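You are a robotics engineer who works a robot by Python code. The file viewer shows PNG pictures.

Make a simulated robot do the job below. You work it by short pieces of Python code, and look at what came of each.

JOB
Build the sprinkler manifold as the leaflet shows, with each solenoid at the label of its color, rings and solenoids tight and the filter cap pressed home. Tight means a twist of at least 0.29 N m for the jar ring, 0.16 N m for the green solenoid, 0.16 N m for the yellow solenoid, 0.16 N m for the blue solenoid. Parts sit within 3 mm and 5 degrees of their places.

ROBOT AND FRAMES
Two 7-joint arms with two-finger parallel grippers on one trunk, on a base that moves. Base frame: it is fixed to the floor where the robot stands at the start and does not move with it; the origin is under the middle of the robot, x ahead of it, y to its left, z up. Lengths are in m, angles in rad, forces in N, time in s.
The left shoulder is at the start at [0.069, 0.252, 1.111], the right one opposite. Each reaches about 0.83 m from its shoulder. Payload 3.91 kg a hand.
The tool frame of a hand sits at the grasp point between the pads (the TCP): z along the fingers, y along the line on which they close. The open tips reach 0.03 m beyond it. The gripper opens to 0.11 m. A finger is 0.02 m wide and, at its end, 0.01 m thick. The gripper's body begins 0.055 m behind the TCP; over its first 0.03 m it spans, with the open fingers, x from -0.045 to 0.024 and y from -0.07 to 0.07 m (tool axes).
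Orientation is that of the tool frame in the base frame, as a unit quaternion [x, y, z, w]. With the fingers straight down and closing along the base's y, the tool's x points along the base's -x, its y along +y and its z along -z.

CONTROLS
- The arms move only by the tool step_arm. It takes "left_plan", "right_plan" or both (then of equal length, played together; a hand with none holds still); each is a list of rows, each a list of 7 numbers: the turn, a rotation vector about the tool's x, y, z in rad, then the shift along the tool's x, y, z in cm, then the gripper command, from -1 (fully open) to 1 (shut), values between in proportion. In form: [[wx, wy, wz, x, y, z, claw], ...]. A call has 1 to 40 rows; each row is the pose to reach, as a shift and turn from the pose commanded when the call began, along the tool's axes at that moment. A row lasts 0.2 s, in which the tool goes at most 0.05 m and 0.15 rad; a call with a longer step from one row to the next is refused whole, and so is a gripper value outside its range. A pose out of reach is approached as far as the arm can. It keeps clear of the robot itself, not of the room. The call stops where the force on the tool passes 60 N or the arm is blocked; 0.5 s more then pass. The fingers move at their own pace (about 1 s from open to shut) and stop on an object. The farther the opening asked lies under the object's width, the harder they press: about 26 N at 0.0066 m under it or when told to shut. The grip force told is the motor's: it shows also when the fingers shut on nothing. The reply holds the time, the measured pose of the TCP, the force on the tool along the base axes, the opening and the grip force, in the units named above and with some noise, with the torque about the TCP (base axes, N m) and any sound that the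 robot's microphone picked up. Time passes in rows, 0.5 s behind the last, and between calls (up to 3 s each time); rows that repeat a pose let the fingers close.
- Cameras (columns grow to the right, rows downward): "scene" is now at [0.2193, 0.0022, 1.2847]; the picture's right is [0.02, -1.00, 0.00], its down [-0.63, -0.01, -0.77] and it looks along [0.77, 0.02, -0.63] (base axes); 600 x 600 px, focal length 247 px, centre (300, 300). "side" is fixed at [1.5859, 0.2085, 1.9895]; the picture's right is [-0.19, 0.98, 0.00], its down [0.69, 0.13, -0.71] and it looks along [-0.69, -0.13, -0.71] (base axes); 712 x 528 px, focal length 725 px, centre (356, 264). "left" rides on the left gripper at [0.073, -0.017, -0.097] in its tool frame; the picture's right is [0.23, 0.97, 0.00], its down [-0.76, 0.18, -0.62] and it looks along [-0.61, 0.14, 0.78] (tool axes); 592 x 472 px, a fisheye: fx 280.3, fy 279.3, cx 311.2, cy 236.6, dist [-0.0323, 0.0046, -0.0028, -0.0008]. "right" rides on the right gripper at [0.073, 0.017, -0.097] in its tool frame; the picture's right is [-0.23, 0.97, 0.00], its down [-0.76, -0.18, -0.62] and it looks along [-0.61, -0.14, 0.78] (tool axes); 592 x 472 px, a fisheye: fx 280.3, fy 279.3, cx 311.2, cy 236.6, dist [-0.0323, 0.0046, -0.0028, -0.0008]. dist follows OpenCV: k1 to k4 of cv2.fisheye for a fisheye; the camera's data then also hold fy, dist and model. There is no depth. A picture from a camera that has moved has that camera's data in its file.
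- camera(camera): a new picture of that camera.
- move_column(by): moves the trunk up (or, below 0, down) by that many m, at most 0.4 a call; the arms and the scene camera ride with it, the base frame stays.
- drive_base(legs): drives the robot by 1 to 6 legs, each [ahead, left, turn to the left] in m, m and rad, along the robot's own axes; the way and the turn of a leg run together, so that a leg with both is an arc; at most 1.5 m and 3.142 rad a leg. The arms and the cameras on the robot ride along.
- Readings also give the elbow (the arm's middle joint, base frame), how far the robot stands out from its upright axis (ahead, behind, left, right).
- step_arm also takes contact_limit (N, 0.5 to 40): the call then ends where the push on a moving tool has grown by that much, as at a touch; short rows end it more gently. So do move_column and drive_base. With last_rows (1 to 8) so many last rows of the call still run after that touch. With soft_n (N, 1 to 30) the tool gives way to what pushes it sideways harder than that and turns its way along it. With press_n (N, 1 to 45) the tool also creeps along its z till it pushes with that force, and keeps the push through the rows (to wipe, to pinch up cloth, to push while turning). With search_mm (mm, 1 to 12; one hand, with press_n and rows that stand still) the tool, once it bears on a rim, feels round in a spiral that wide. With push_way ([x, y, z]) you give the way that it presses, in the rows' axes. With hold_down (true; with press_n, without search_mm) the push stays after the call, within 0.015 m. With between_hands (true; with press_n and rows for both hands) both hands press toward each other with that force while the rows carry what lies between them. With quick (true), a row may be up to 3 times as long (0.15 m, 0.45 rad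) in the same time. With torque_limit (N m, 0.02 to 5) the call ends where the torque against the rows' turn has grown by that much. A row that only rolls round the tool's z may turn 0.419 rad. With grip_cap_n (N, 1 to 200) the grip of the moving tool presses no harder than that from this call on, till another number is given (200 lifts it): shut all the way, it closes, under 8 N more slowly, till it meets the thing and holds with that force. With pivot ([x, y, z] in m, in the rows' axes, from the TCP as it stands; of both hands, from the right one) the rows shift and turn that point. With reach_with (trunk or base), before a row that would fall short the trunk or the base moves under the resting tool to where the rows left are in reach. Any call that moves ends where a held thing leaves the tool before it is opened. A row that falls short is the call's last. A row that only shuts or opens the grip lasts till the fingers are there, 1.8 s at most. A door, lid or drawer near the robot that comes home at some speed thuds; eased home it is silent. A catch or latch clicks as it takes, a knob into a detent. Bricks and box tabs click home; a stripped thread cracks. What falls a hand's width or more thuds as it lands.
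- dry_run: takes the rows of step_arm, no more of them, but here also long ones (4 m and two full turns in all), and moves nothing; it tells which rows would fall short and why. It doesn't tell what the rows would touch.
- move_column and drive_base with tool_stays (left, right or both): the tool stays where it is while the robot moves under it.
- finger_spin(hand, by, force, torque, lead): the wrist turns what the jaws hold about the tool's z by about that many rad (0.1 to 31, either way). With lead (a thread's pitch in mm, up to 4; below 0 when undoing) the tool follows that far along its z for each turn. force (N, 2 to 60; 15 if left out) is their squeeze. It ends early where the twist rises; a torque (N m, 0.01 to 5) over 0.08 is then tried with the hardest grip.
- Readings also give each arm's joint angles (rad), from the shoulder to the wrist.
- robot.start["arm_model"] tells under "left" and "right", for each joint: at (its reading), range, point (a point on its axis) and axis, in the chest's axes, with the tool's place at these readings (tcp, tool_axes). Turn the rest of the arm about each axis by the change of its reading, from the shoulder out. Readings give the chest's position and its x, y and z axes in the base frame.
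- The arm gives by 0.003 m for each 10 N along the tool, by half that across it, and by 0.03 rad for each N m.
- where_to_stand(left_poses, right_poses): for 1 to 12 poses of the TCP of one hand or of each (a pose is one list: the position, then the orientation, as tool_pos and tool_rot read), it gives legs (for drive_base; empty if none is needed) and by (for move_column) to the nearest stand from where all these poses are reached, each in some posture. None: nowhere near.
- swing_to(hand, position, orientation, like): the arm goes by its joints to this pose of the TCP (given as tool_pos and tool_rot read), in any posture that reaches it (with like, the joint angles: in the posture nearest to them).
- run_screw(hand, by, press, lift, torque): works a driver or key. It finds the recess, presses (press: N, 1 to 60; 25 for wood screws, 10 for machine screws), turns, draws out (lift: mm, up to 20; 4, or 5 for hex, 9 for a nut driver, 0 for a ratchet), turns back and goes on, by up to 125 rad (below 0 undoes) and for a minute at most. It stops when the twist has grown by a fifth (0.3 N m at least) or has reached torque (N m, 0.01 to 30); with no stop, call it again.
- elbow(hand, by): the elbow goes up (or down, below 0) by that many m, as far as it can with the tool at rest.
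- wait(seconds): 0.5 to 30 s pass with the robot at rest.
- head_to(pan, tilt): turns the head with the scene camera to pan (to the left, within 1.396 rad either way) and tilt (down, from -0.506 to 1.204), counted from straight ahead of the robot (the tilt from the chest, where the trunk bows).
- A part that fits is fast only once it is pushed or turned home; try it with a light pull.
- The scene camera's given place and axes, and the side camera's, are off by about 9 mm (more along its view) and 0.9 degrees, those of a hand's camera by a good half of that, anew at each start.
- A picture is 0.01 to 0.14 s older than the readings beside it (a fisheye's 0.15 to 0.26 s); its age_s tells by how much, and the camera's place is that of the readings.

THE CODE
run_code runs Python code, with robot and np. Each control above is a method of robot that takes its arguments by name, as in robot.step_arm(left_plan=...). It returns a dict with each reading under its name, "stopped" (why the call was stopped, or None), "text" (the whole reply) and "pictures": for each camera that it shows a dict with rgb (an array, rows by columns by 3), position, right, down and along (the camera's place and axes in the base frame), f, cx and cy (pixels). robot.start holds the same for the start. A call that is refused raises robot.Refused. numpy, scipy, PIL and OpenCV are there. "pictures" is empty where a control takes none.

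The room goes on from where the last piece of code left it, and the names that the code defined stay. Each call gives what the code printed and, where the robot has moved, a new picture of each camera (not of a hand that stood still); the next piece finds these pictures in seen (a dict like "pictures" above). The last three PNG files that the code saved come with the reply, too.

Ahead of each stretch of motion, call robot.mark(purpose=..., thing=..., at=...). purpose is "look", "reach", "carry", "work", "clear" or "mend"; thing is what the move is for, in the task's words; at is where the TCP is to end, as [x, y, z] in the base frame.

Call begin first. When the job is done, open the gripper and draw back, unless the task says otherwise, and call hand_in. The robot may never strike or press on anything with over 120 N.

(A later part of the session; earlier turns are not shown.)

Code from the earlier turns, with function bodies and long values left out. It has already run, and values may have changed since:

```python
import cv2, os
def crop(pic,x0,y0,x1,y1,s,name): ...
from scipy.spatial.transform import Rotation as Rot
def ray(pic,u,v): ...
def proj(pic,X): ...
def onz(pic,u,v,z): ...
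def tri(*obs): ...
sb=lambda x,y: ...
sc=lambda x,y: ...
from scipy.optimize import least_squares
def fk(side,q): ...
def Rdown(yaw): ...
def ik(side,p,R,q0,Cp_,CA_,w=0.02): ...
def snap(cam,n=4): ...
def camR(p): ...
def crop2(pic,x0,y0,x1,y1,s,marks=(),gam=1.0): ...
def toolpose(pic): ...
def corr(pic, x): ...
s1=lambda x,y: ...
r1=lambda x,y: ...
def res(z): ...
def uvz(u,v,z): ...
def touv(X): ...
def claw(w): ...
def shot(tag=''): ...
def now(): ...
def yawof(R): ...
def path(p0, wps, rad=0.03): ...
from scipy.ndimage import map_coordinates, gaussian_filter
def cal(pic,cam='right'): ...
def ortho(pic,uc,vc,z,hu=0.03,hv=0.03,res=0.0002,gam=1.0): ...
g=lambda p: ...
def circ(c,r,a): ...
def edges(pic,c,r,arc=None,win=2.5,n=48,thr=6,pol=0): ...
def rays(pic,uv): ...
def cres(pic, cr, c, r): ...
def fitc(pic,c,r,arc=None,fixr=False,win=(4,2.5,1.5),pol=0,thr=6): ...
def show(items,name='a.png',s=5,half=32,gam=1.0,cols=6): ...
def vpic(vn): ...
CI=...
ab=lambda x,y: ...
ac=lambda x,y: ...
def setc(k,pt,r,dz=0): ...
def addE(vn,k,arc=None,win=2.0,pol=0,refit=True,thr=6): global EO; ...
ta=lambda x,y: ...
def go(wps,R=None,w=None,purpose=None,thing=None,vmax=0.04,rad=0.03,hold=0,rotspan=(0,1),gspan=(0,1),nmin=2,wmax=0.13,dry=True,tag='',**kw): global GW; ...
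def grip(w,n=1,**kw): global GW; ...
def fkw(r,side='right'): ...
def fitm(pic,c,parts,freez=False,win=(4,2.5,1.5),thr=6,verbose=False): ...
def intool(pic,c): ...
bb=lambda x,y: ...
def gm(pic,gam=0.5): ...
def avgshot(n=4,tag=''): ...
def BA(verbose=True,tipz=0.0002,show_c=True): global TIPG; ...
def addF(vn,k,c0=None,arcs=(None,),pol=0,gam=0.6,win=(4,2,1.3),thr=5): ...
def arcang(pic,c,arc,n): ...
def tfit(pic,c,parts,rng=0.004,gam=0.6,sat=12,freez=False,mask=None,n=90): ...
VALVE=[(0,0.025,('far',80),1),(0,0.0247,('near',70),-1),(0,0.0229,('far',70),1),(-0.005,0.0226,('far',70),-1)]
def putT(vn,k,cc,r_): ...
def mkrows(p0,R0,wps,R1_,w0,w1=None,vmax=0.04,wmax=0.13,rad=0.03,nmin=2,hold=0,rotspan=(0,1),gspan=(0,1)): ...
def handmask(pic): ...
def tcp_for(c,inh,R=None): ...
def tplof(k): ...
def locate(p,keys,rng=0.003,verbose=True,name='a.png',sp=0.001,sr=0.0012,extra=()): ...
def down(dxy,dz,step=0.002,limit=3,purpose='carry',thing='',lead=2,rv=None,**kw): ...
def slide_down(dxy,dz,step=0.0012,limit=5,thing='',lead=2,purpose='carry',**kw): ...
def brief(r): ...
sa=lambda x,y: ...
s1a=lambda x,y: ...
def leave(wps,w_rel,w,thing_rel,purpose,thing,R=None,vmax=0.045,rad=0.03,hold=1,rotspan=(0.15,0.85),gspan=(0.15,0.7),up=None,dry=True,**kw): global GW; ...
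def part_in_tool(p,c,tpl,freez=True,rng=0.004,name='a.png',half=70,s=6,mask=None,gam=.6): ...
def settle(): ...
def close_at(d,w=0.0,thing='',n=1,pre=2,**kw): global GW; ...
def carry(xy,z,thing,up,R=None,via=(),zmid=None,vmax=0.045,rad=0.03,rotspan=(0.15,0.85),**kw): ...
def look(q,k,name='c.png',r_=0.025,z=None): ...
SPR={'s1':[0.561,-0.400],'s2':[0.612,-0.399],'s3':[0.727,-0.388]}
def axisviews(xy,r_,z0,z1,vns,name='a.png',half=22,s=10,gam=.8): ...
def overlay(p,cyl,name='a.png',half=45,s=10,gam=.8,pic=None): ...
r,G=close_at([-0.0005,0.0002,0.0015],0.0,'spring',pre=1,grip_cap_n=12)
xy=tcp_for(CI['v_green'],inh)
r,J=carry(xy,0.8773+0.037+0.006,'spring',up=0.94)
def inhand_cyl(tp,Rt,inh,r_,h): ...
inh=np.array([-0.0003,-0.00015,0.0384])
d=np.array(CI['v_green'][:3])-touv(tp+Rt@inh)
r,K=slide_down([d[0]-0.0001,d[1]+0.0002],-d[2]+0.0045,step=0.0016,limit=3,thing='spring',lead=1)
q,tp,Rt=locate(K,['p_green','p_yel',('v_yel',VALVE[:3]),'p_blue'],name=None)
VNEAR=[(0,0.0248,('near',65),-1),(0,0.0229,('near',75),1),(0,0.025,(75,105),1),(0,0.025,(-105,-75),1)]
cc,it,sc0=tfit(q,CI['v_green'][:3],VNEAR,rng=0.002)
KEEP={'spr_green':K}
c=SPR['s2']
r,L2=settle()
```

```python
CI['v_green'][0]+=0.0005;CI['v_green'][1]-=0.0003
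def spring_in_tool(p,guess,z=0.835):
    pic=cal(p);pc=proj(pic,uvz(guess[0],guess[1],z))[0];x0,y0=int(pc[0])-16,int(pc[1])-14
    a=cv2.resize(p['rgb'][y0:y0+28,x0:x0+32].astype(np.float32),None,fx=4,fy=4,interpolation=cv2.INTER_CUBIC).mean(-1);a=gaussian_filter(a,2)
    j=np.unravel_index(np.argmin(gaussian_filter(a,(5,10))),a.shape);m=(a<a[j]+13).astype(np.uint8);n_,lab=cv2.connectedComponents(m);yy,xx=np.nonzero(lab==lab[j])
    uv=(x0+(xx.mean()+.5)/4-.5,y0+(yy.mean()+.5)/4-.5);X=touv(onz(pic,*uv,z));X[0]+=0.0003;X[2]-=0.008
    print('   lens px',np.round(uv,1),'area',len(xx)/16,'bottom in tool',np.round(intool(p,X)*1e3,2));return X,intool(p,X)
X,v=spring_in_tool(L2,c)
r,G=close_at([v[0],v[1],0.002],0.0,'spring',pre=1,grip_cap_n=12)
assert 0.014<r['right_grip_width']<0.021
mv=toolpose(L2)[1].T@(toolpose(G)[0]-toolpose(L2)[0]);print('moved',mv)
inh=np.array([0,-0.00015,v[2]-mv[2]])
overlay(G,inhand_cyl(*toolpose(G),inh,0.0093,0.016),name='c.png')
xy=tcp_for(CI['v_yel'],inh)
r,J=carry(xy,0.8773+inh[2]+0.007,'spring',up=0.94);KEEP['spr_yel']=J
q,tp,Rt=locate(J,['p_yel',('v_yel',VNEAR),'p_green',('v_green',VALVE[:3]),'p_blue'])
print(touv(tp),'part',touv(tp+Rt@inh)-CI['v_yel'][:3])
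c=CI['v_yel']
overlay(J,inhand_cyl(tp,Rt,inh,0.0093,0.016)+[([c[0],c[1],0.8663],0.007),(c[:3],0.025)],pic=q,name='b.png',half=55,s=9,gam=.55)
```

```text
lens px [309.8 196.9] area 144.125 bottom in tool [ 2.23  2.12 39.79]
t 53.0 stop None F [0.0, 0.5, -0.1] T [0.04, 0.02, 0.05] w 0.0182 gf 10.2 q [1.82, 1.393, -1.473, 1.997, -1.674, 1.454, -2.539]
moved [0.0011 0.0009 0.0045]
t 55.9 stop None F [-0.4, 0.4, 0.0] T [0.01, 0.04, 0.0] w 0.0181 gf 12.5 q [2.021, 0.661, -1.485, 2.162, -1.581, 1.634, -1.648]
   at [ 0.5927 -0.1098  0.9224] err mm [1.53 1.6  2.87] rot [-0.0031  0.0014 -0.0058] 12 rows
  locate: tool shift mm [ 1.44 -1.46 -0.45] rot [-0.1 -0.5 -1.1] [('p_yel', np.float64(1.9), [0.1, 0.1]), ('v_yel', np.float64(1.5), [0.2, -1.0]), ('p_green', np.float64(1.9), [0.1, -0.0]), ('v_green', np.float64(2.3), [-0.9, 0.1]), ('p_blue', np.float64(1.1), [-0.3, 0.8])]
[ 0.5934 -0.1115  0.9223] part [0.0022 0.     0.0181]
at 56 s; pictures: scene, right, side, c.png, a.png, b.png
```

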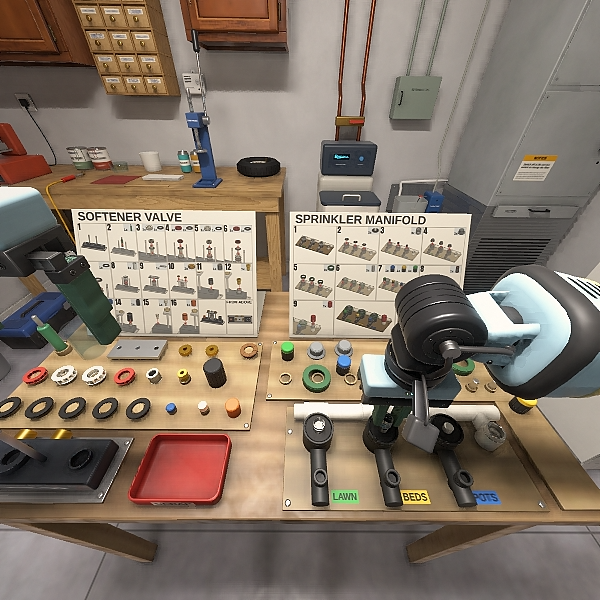

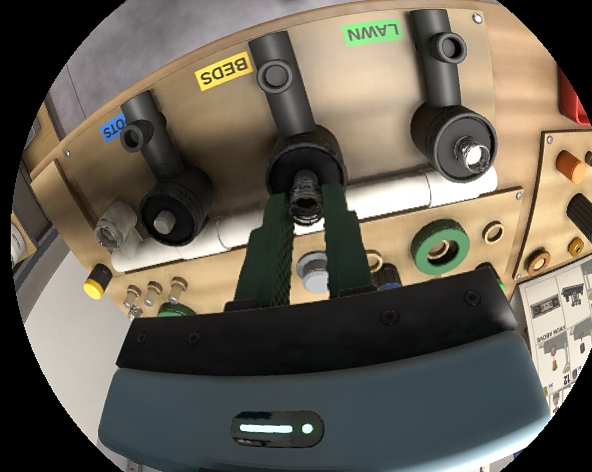

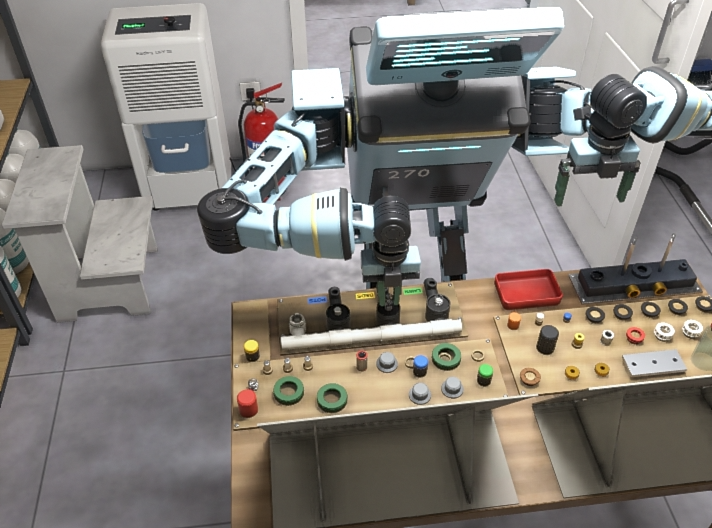

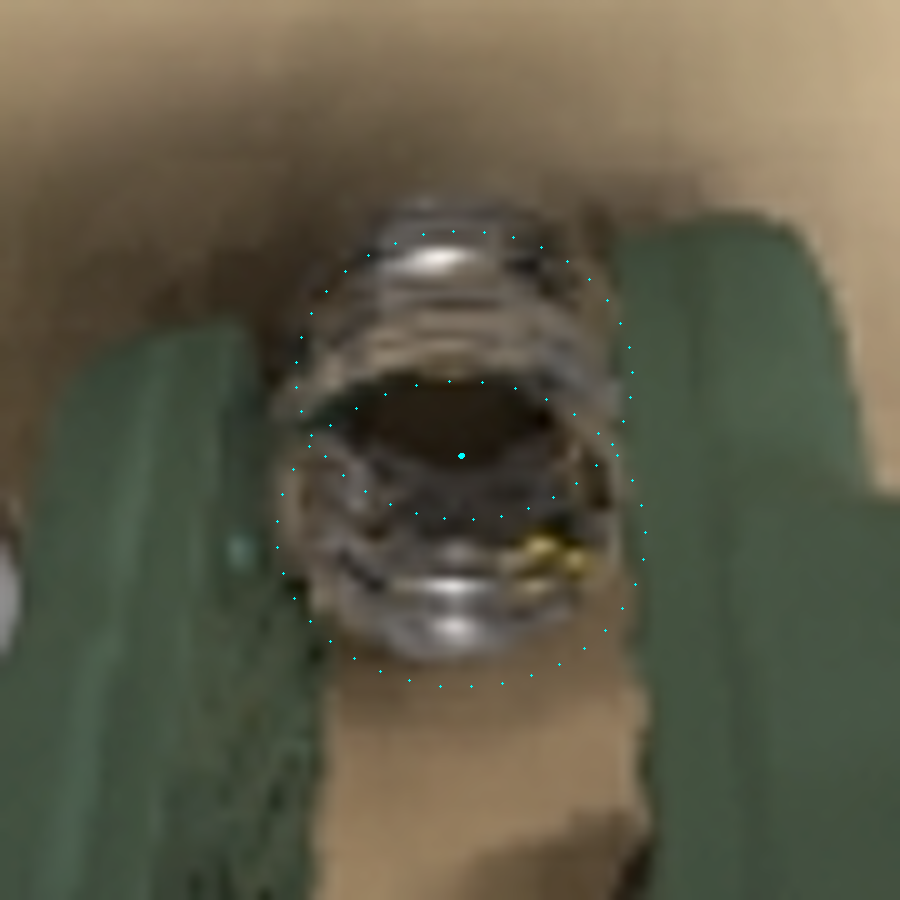

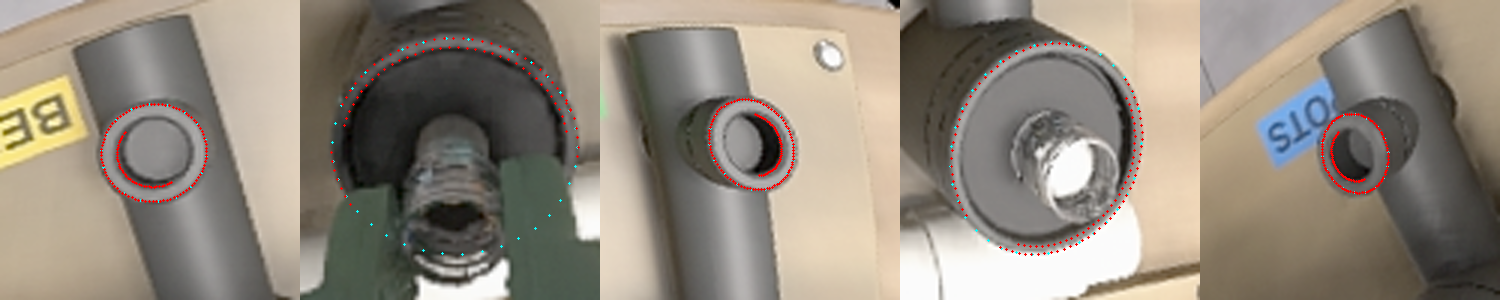

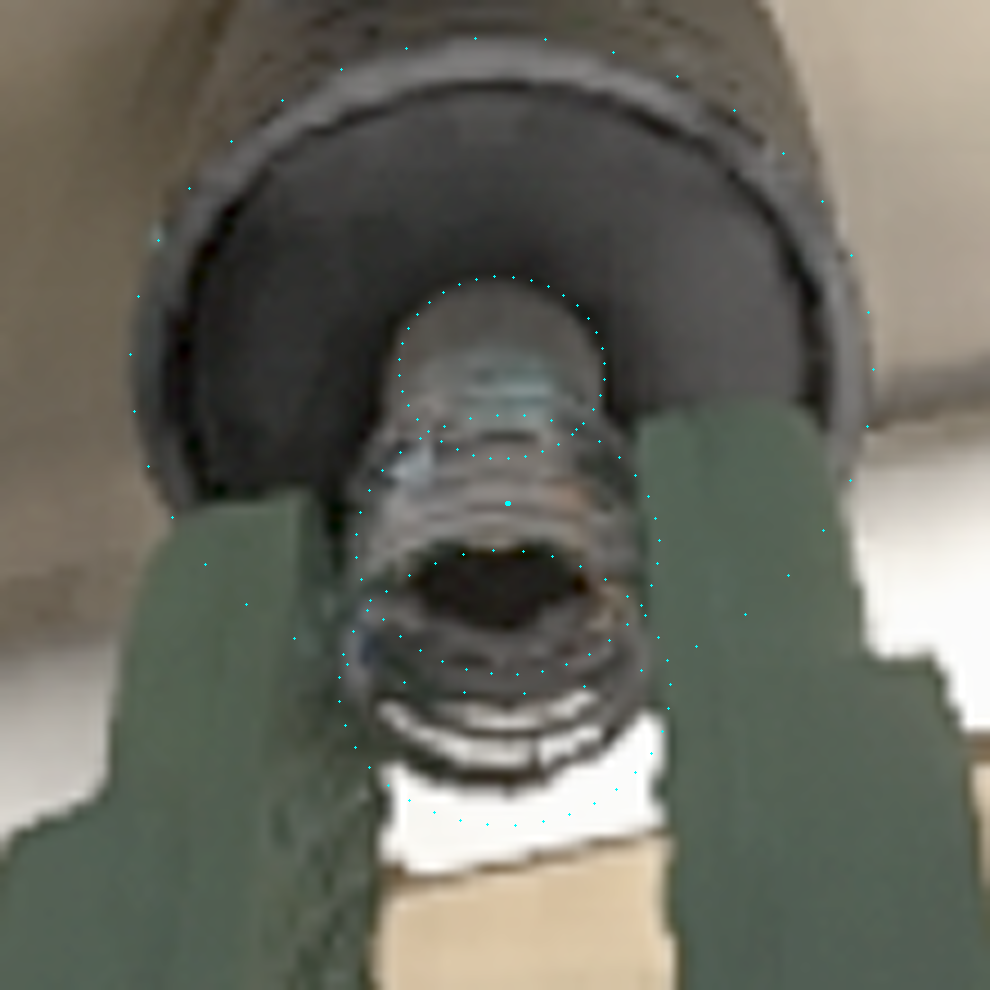

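```python
def relmove(p1,p2,z=0.828,box=(0.49,0.82,-0.43,0.12)):
    """true motion of the tool from picture p1 to p2 (in p1's tool axes), from points on the bench"""
    g1=cv2.cvtColor(p1['rgb'],cv2.COLOR_RGB2GRAY);g2=cv2.cvtColor(p2['rgb'],cv2.COLOR_RGB2GRAY);q1=cal(p1)
    m=~(cv2.dilate((handmask(p1)|handmask(p2)|(g1<8)).astype(np.uint8),np.ones((13,13)))>0);m[160:310,255:365]=False
    f=cv2.goodFeaturesToTrack(g1,200,0.01,7,mask=m.astype(np.uint8)).reshape(-1,2)
    X=np.array([onz(q1,*x,z) for x in f]);t=np.array([touv(x) for x in X]);ok=(t[:,0]>box[0])&(t[:,0]<box[1])&(t[:,1]>box[2])&(t[:,1]<box[3]);f=f[ok];X=X[ok]
    f2,st,_=cv2.calcOpticalFlowPyrLK(g1,g2,f.astype(np.float32),None,winSize=(13,13),maxLevel=2);ok=st.ravel()>0;X=X[ok];f2=f2[ok]
    s=least_squares(lambda x:np.r_[(proj(corr(q1,x),X)-f2).ravel()/0.3,x[3:]/0.003],np.zeros(6),loss='cauchy',x_scale=1e-3)
    q2=corr(q1,s.x);tp,Rt=toolpose(p1);dR=camR(q2)@camR(q1).T;tp2=q2['position']+dR@(tp-q1['position'])
    print('   relmove',np.round(Rt.T@(tp2-tp)*1e3,2),'n',len(X),'res',round(float(np.median(np.abs(s.fun)))*.3,2));return Rt.T@(tp2-tp)
mv=relmove(L2,G)
X,v2=spring_in_tool(G,touv(toolpose(G)[0]),z=toolpose(G)[0][2]-(v[2]-mv[2])+0.008)
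inh=np.array([v2[0],-0.00015,v[2]-mv[2]]);print(inh)
print('part',touv(tp+Rt@inh)-CI['v_yel'][:3])
overlay(J,inhand_cyl(tp,Rt,inh,0.0093,0.016)+[([c[0],c[1],0.8663],0.007),(c[:3],0.025)],pic=q,name='b.png',half=55,s=9,gam=.55)
```

```text
relmove [1.62 2.1  2.79] n 102 res 0.39
   lens px [305.  202.7] area 160.875 bottom in tool [ 0.86 -0.76 37.01]
[ 0.0009 -0.0001  0.037 ]
part [0.0013 0.     0.0163]
at 56 s; pictures: b.png
```

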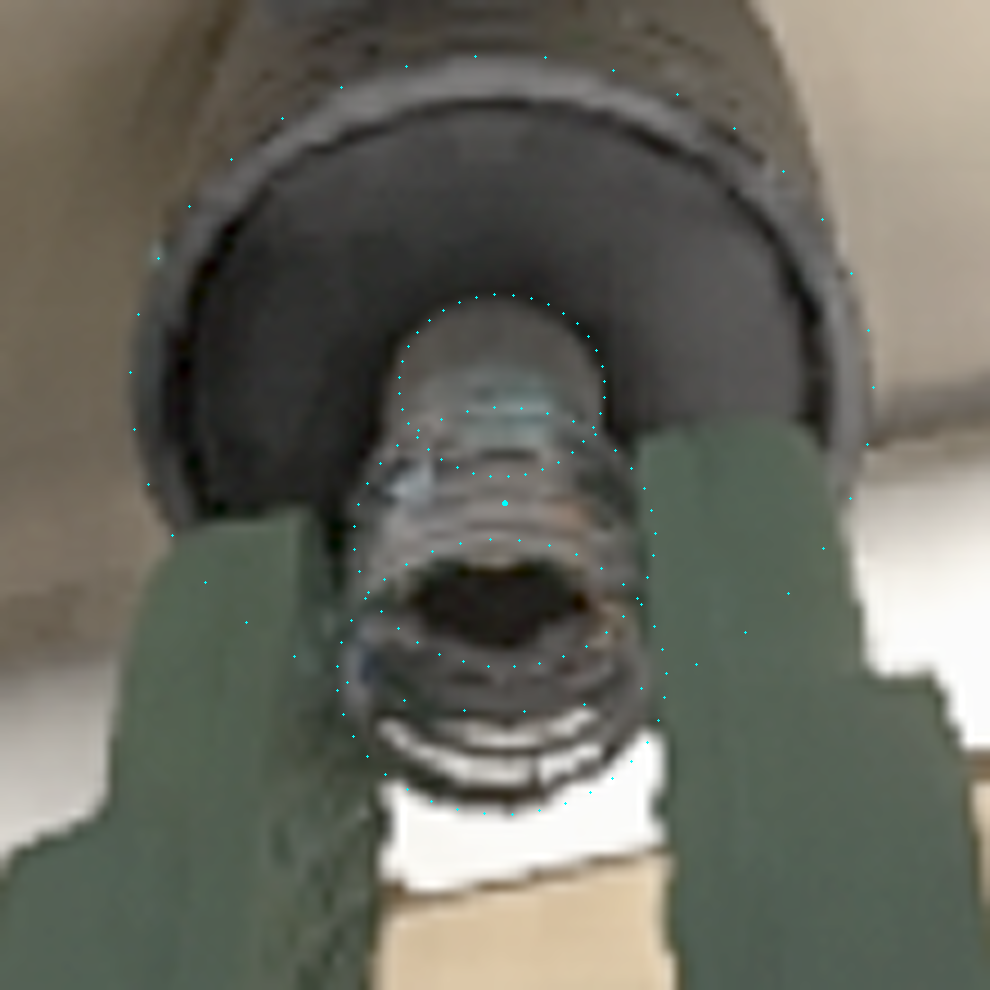

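```python
r,K=down([-0.001,-0.0001],0.0208,step=0.002,limit=3,thing='spring',lead=1)
K=avgshot()
q,tp,Rt=locate(K,['p_yel',('v_yel',VNEAR),'p_green',('v_green',VALVE[:3]),'p_blue'],name=None)
print(touv(tp),'part',touv(tp+Rt@inh)-CI['v_yel'][:3])
overlay(K,inhand_cyl(tp,Rt,inh,0.0093,0.016)+[(c[:3],0.025)],pic=q,name='b.png',half=55,s=9,gam=.55)
```

```text
t 58.2 stop stopped in row 7 (right hand): the force on the tool changed by as muc F [0.2, -0.5, 0.1] T [0.03, -0.02, -0.01] w 0.0181 gf 12.7 q [2.004, 0.665, -1.496, 2.164, -1.604, 1.625, -1.641]
   at [ 0.593  -0.1108  0.9142] moved [ 1.01 -0.73 -8.49]
  locate: tool shift mm [ 0.01 -0.5  -0.88] rot [ 0.2 -0.2 -0.7] [('p_yel', np.float64(1.9), [0.0, -0.0]), ('v_yel', np.float64(1.5), [0.2, -1.0]), ('p_green', np.float64(1.8), [0.1, -0.1]), ('v_green', np.float64(2.2), [-0.6, 0.2]), ('p_blue', np.float64(1.1), [-0.1, 0.6])]
[ 0.593  -0.1113  0.9133] part [0.0008 0.0002 0.0074]
at 58 s; pictures: scene, right, side, b.png
```

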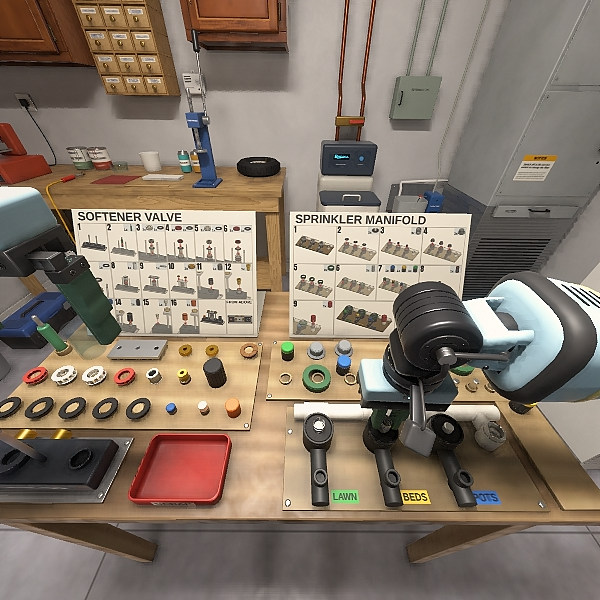

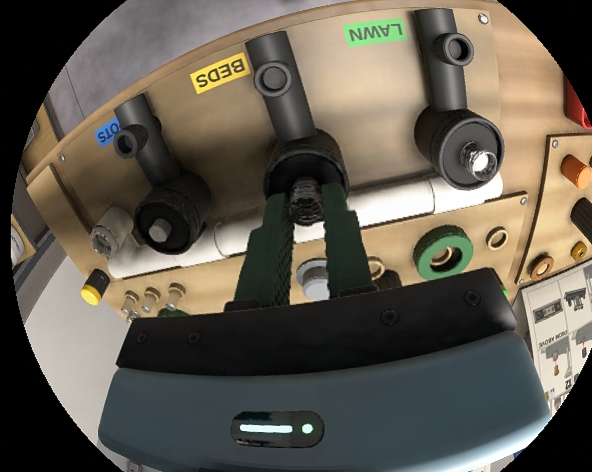

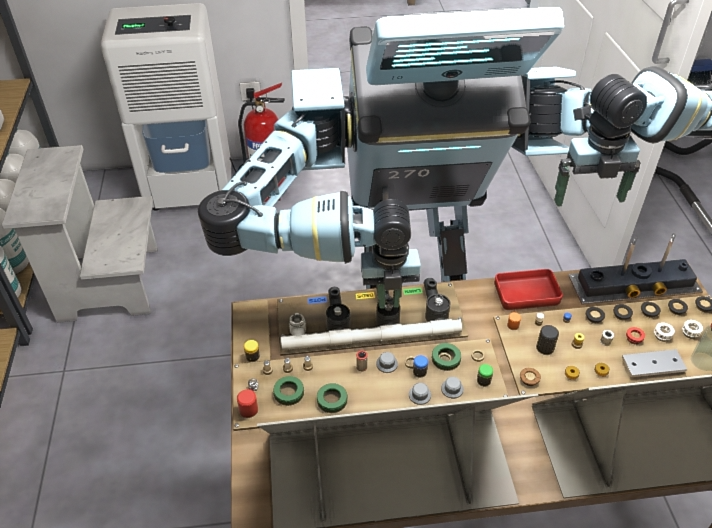

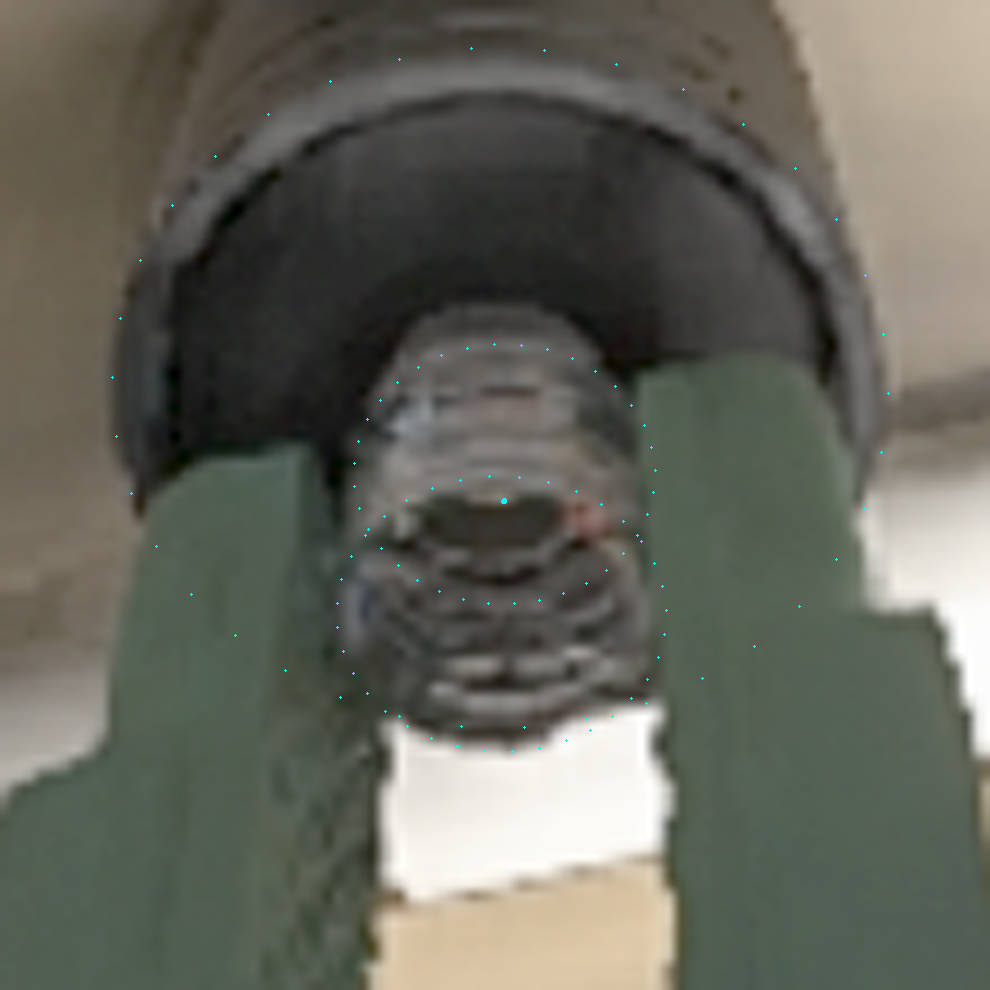

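```python
r,K=slide_down([-0.0011,-0.0004],0.0125,step=0.0014,limit=3,thing='spring',lead=2)
q,tp,Rt=locate(K,['p_yel',('v_yel',VNEAR),'p_green',('v_green',VALVE[:3]),'p_blue'],name=None)
print(touv(tp),'part',touv(tp+Rt@inh)-CI['v_yel'][:3])
overlay(K,inhand_cyl(tp,Rt,inh,0.0093,0.016)+[(c[:3],0.025)],pic=q,name='b.png',half=55,s=9,gam=.55)
```

```text
t 61.0 stop stopped in row 11 (right hand): the force on the tool changed by as mu F [0.3, 0.1, 0.1] T [0.02, 0.01, 0.0] w 0.0181 gf 12.6 q [1.986, 0.668, -1.506, 2.168, -1.628, 1.614, -1.641]
   at [ 0.59   -0.1104  0.9045] moved [-2.93  0.36 -9.75]
  locate: tool shift mm [ 2.27 -1.67 -0.51] rot [ 0.  -0.2 -0.8] [('p_yel', np.float64(1.9), [-0.1, 0.0]), ('v_yel', np.float64(1.2), [0.3, -1.2]), ('p_green', np.float64(1.8), [0.2, -0.1]), ('v_green', np.float64(2.0), [-0.7, 0.3]), ('p_blue', np.float64(1.1), [-0.0, 0.5])]
[ 0.5923 -0.1121  0.904 ] part [ 0.0002 -0.0006 -0.002 ]
at 61 s; pictures: scene, right, side, b.png
```

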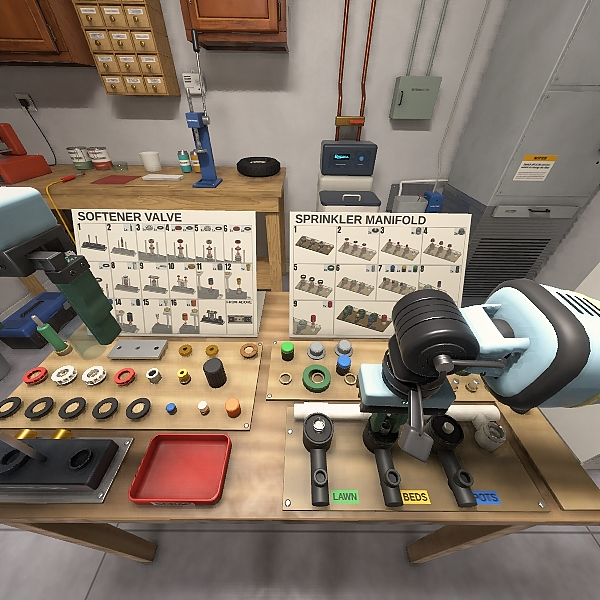

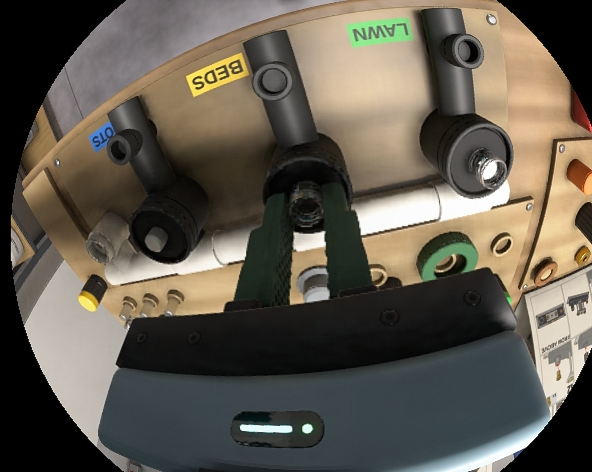

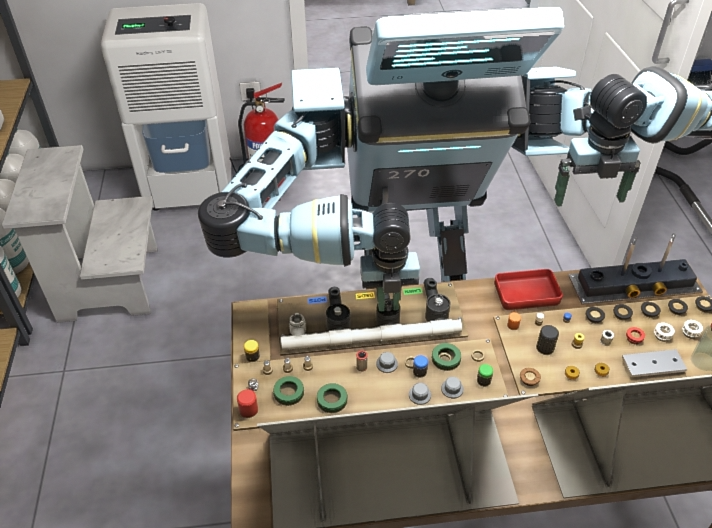

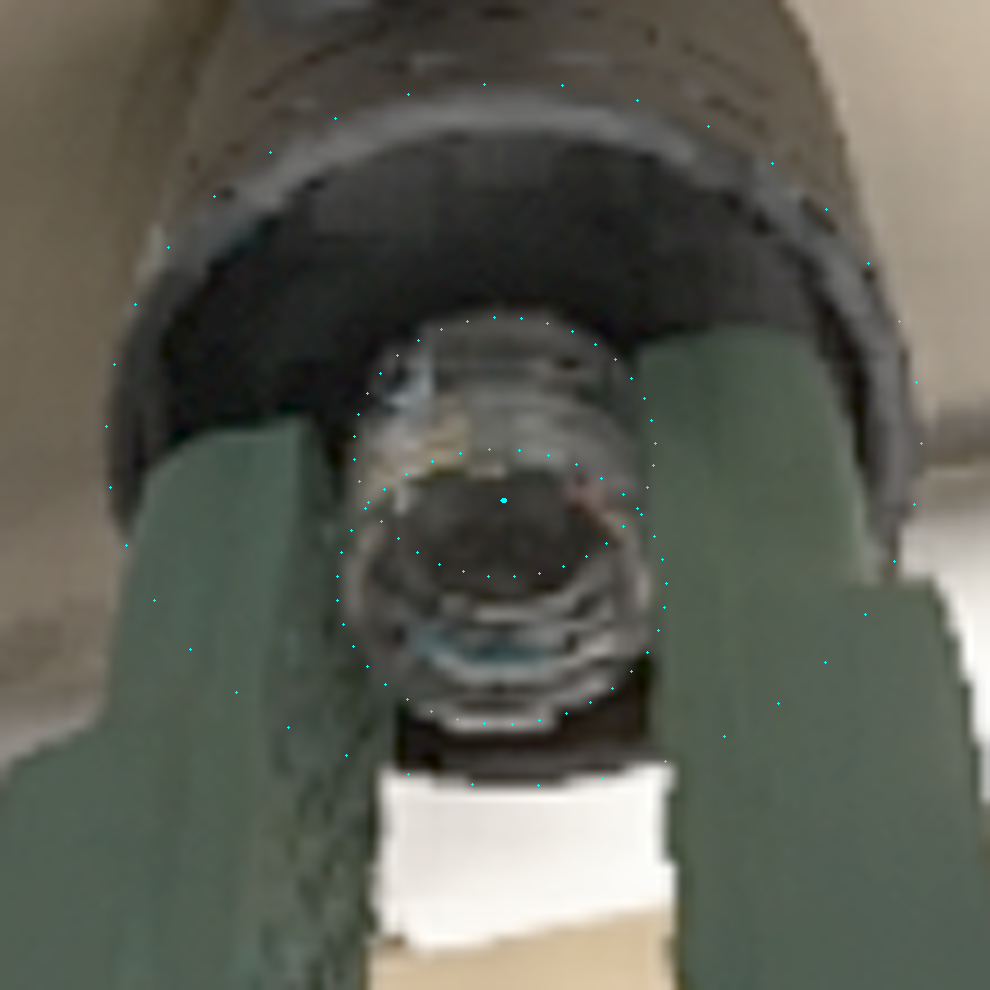

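```python
LASTR=r;_brief=brief
def brief(r):
    global LASTR
    LASTR=r;_brief(r)
def settle():
    global LASTR
    r=robot.wait(seconds=0.5);LASTR=r;return r,avgshot()
def now():
    a,A_=toolpose(robot.camera(camera='right')['pictures']['right']);b=np.array(LASTR['right_tool_pos']);B_=Rot.from_quat(LASTR['right_tool_rot']).as_matrix();c_,C_=fkw(LASTR)
    if np.linalg.norm(a-b)>0.005: print('   (stale reading)');return a,A_
    if np.linalg.norm(c_-b)>0.003: c_=b
    return (a+b+c_)/3,Rot.from_matrix([A_,B_,C_]).mean().as_matrix()
c=SPR['s3']
r,L1,_=leave([[c[0]-.001,c[1],0.925],[c[0]-.001,c[1],0.867]],0.028,0.032,'spring','reach','spring',up=0.94,hold=0)
r,L2=settle();KEEP['s3']=L2
q,tp,Rt=locate(L2,['ring3o','ring2o','screen'],name='b.png')
dz=(tp-toolpose(L2)[0])[2]
X,v=spring_in_tool(L2,c,z=0.835-dz)
overlay(L2,[(X,0.0093),(X+[0,0,0.016],0.0093)])
```

```text
t 61.5 stop None F [0.7, 0.1, -0.4] T [0.02, 0.01, 0.01] w 0.0283 gf 0.0 q [1.986, 0.668, -1.506, 2.169, -1.628, 1.614, -1.641]
t 64.6 stop None F [-0.1, -0.8, -0.5] T [0.0, 0.0, 0.01] w 0.0321 gf 0.0 q [1.892, 1.054, -1.464, 1.539, -1.663, 1.51, -2.663]
   at [ 0.7329 -0.393   0.8683] err mm [-0.74 -0.37  1.29] rot [ 0.0019 -0.0049 -0.0056] 13 rows
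code26:25: RuntimeWarning: Mean of empty slice.
  return np.arcsinh(v/sat*2).mean()
numpy/_core/_methods.py:144: RuntimeWarning: invalid value encountered in scalar divide
  ret = ret.dtype.type(ret / rcount)
  locate: tool shift mm [ 0.87 -0.06  0.33] rot [ 0.6 -0.2  1.7] [('ring3o', np.float64(1.9), [0.0, -0.1]), ('ring2o', np.float64(2.0), [-0.6, -0.2]), ('screen', np.float64(nan), [0.7, 2.1])]
   lens px [308.1 199.7] area 115.3125 bottom in tool [-0.37  0.54 41.83]
at 65 s; pictures: scene, right, side, b.png, a.png
```

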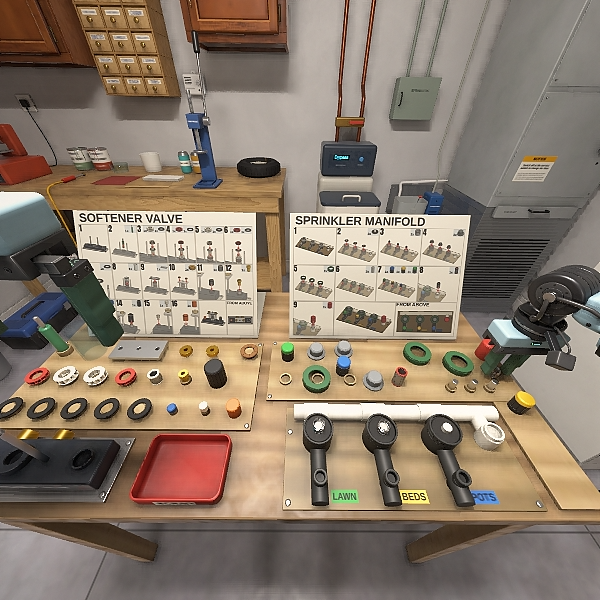

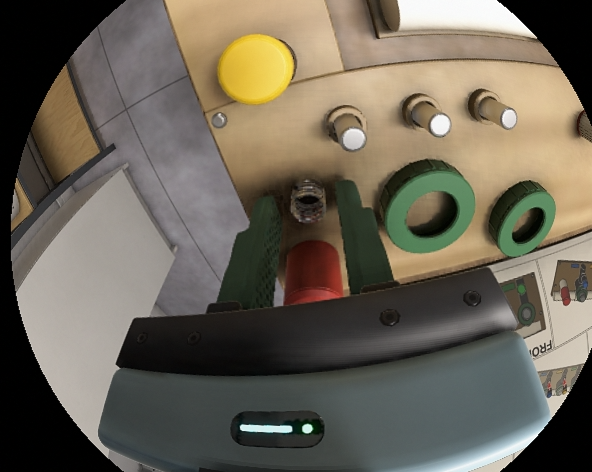

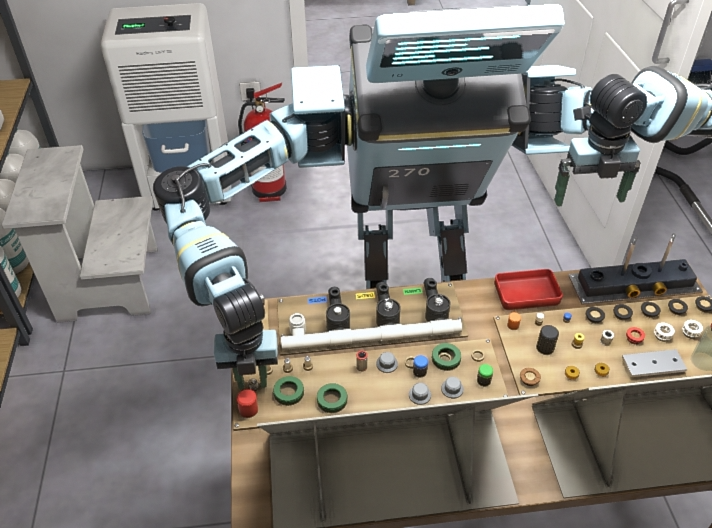

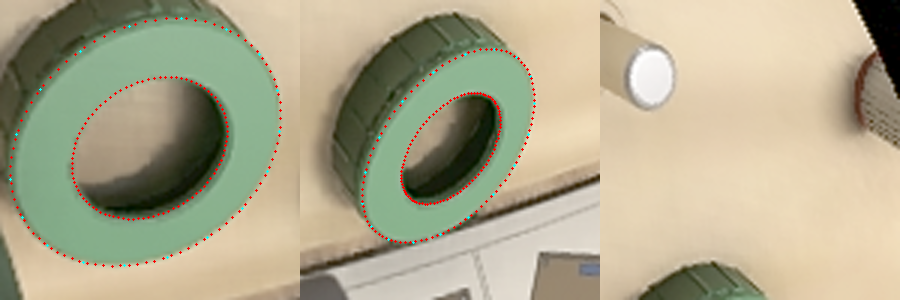

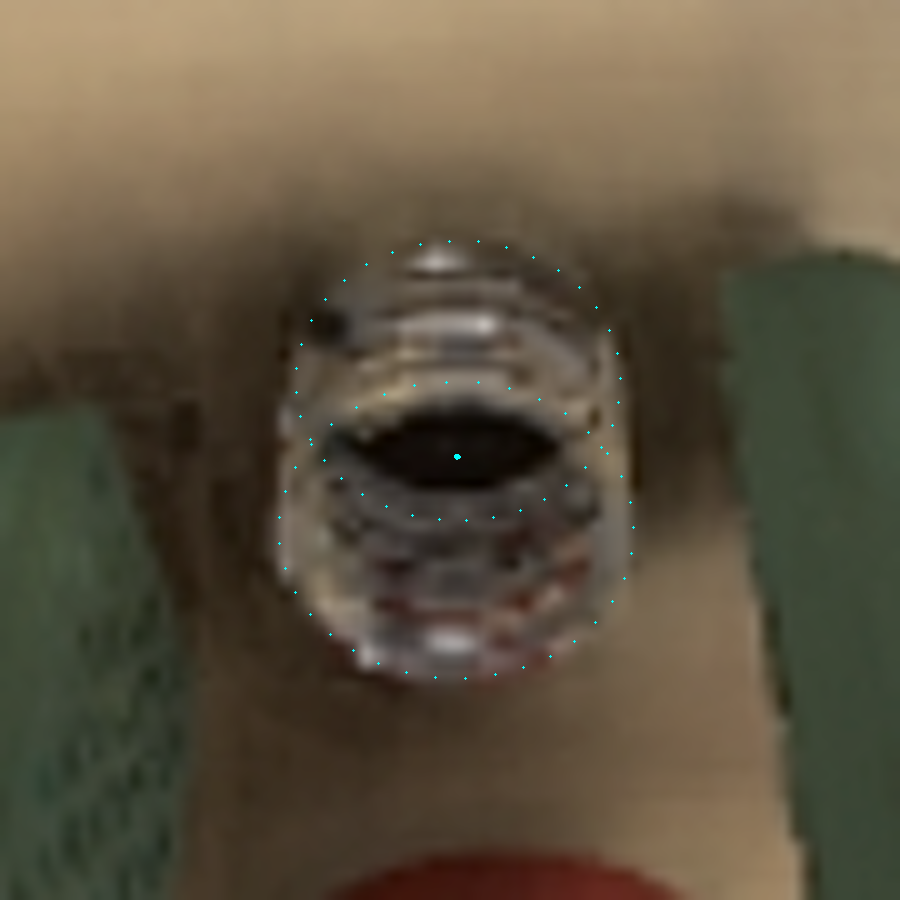

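```python
r,G=close_at([v[0],v[1],0.0045],0.0,'spring',pre=1,grip_cap_n=12)
assert 0.014<r['right_grip_width']<0.021
mv=relmove(L2,G)
X,v2=spring_in_tool(G,touv(toolpose(G)[0]),z=toolpose(G)[0][2]-(v[2]-mv[2])+0.008)
inh=np.array([(v2[0]+v[0]-mv[0])/2,-0.0003,v[2]-mv[2]]);print(inh)
overlay(G,inhand_cyl(*toolpose(G),inh,0.0093,0.016),name='c.png')
xy=tcp_for(CI['v_blue'],inh)
r,J=carry(xy,0.8773+inh[2]+0.006,'spring',up=0.94);KEEP['spr_blue']=J
q,tp,Rt=locate(J,['p_blue',('v_blue',VNEAR),'p_yel',('v_yel',VALVE[:3]),('v_green',VALVE[:3]),'ring1o'])
c=CI['v_blue'];print(touv(tp),'part',touv(tp+Rt@inh)-c[:3])
overlay(J,inhand_cyl(tp,Rt,inh,0.0093,0.016)+[([c[0],c[1],0.8663],0.007),(c[:3],0.025)],pic=q,name='b.png',half=55,s=9,gam=.55)
```

```text
t 66.5 stop None F [-0.5, -0.7, 0.9] T [0.01, 0.01, -0.01] w 0.0179 gf 10.1 q [1.883, 1.051, -1.464, 1.534, -1.667, 1.501, -2.663]
   relmove [-0.79  1.02  4.88] n 111 res 0.27
   lens px [306.5 202.7] area 143.0625 bottom in tool [ 0.8  -0.01 36.94]
[ 0.0006 -0.0003  0.0369]
t 68.9 stop None F [-0.2, 0.3, 0.3] T [0.01, 0.01, -0.03] w 0.0179 gf 9.8 q [1.951, 0.983, -1.447, 2.218, -1.607, 1.628, -1.906]
   at [ 0.5972 -0.2139  0.9177] err mm [ 1.71  2.03 -2.58] rot [-0.0014  0.0042  0.0057] 10 rows
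  locate: tool shift mm [ 1.08 -0.65 -0.97] rot [-0.4  0.4 -0.2] [('p_blue', np.float64(1.9), [-0.1, 0.3]), ('v_blue', np.float64(1.6), [0.4, -0.0]), ('p_yel', np.float64(1.9), [-0.1, -0.2]), ('v_yel', np.float64(2.1), [-0.1, -0.3]), ('v_green', np.float64(2.3), [-0.2, 0.4]), ('ring1o', np.float64(2.3), [0.4, 0.2])]
[ 0.5983 -0.2146  0.9168] part [0.0027 0.0014 0.0111]
at 69 s; pictures: scene, right, side, c.png, a.png, b.png
```

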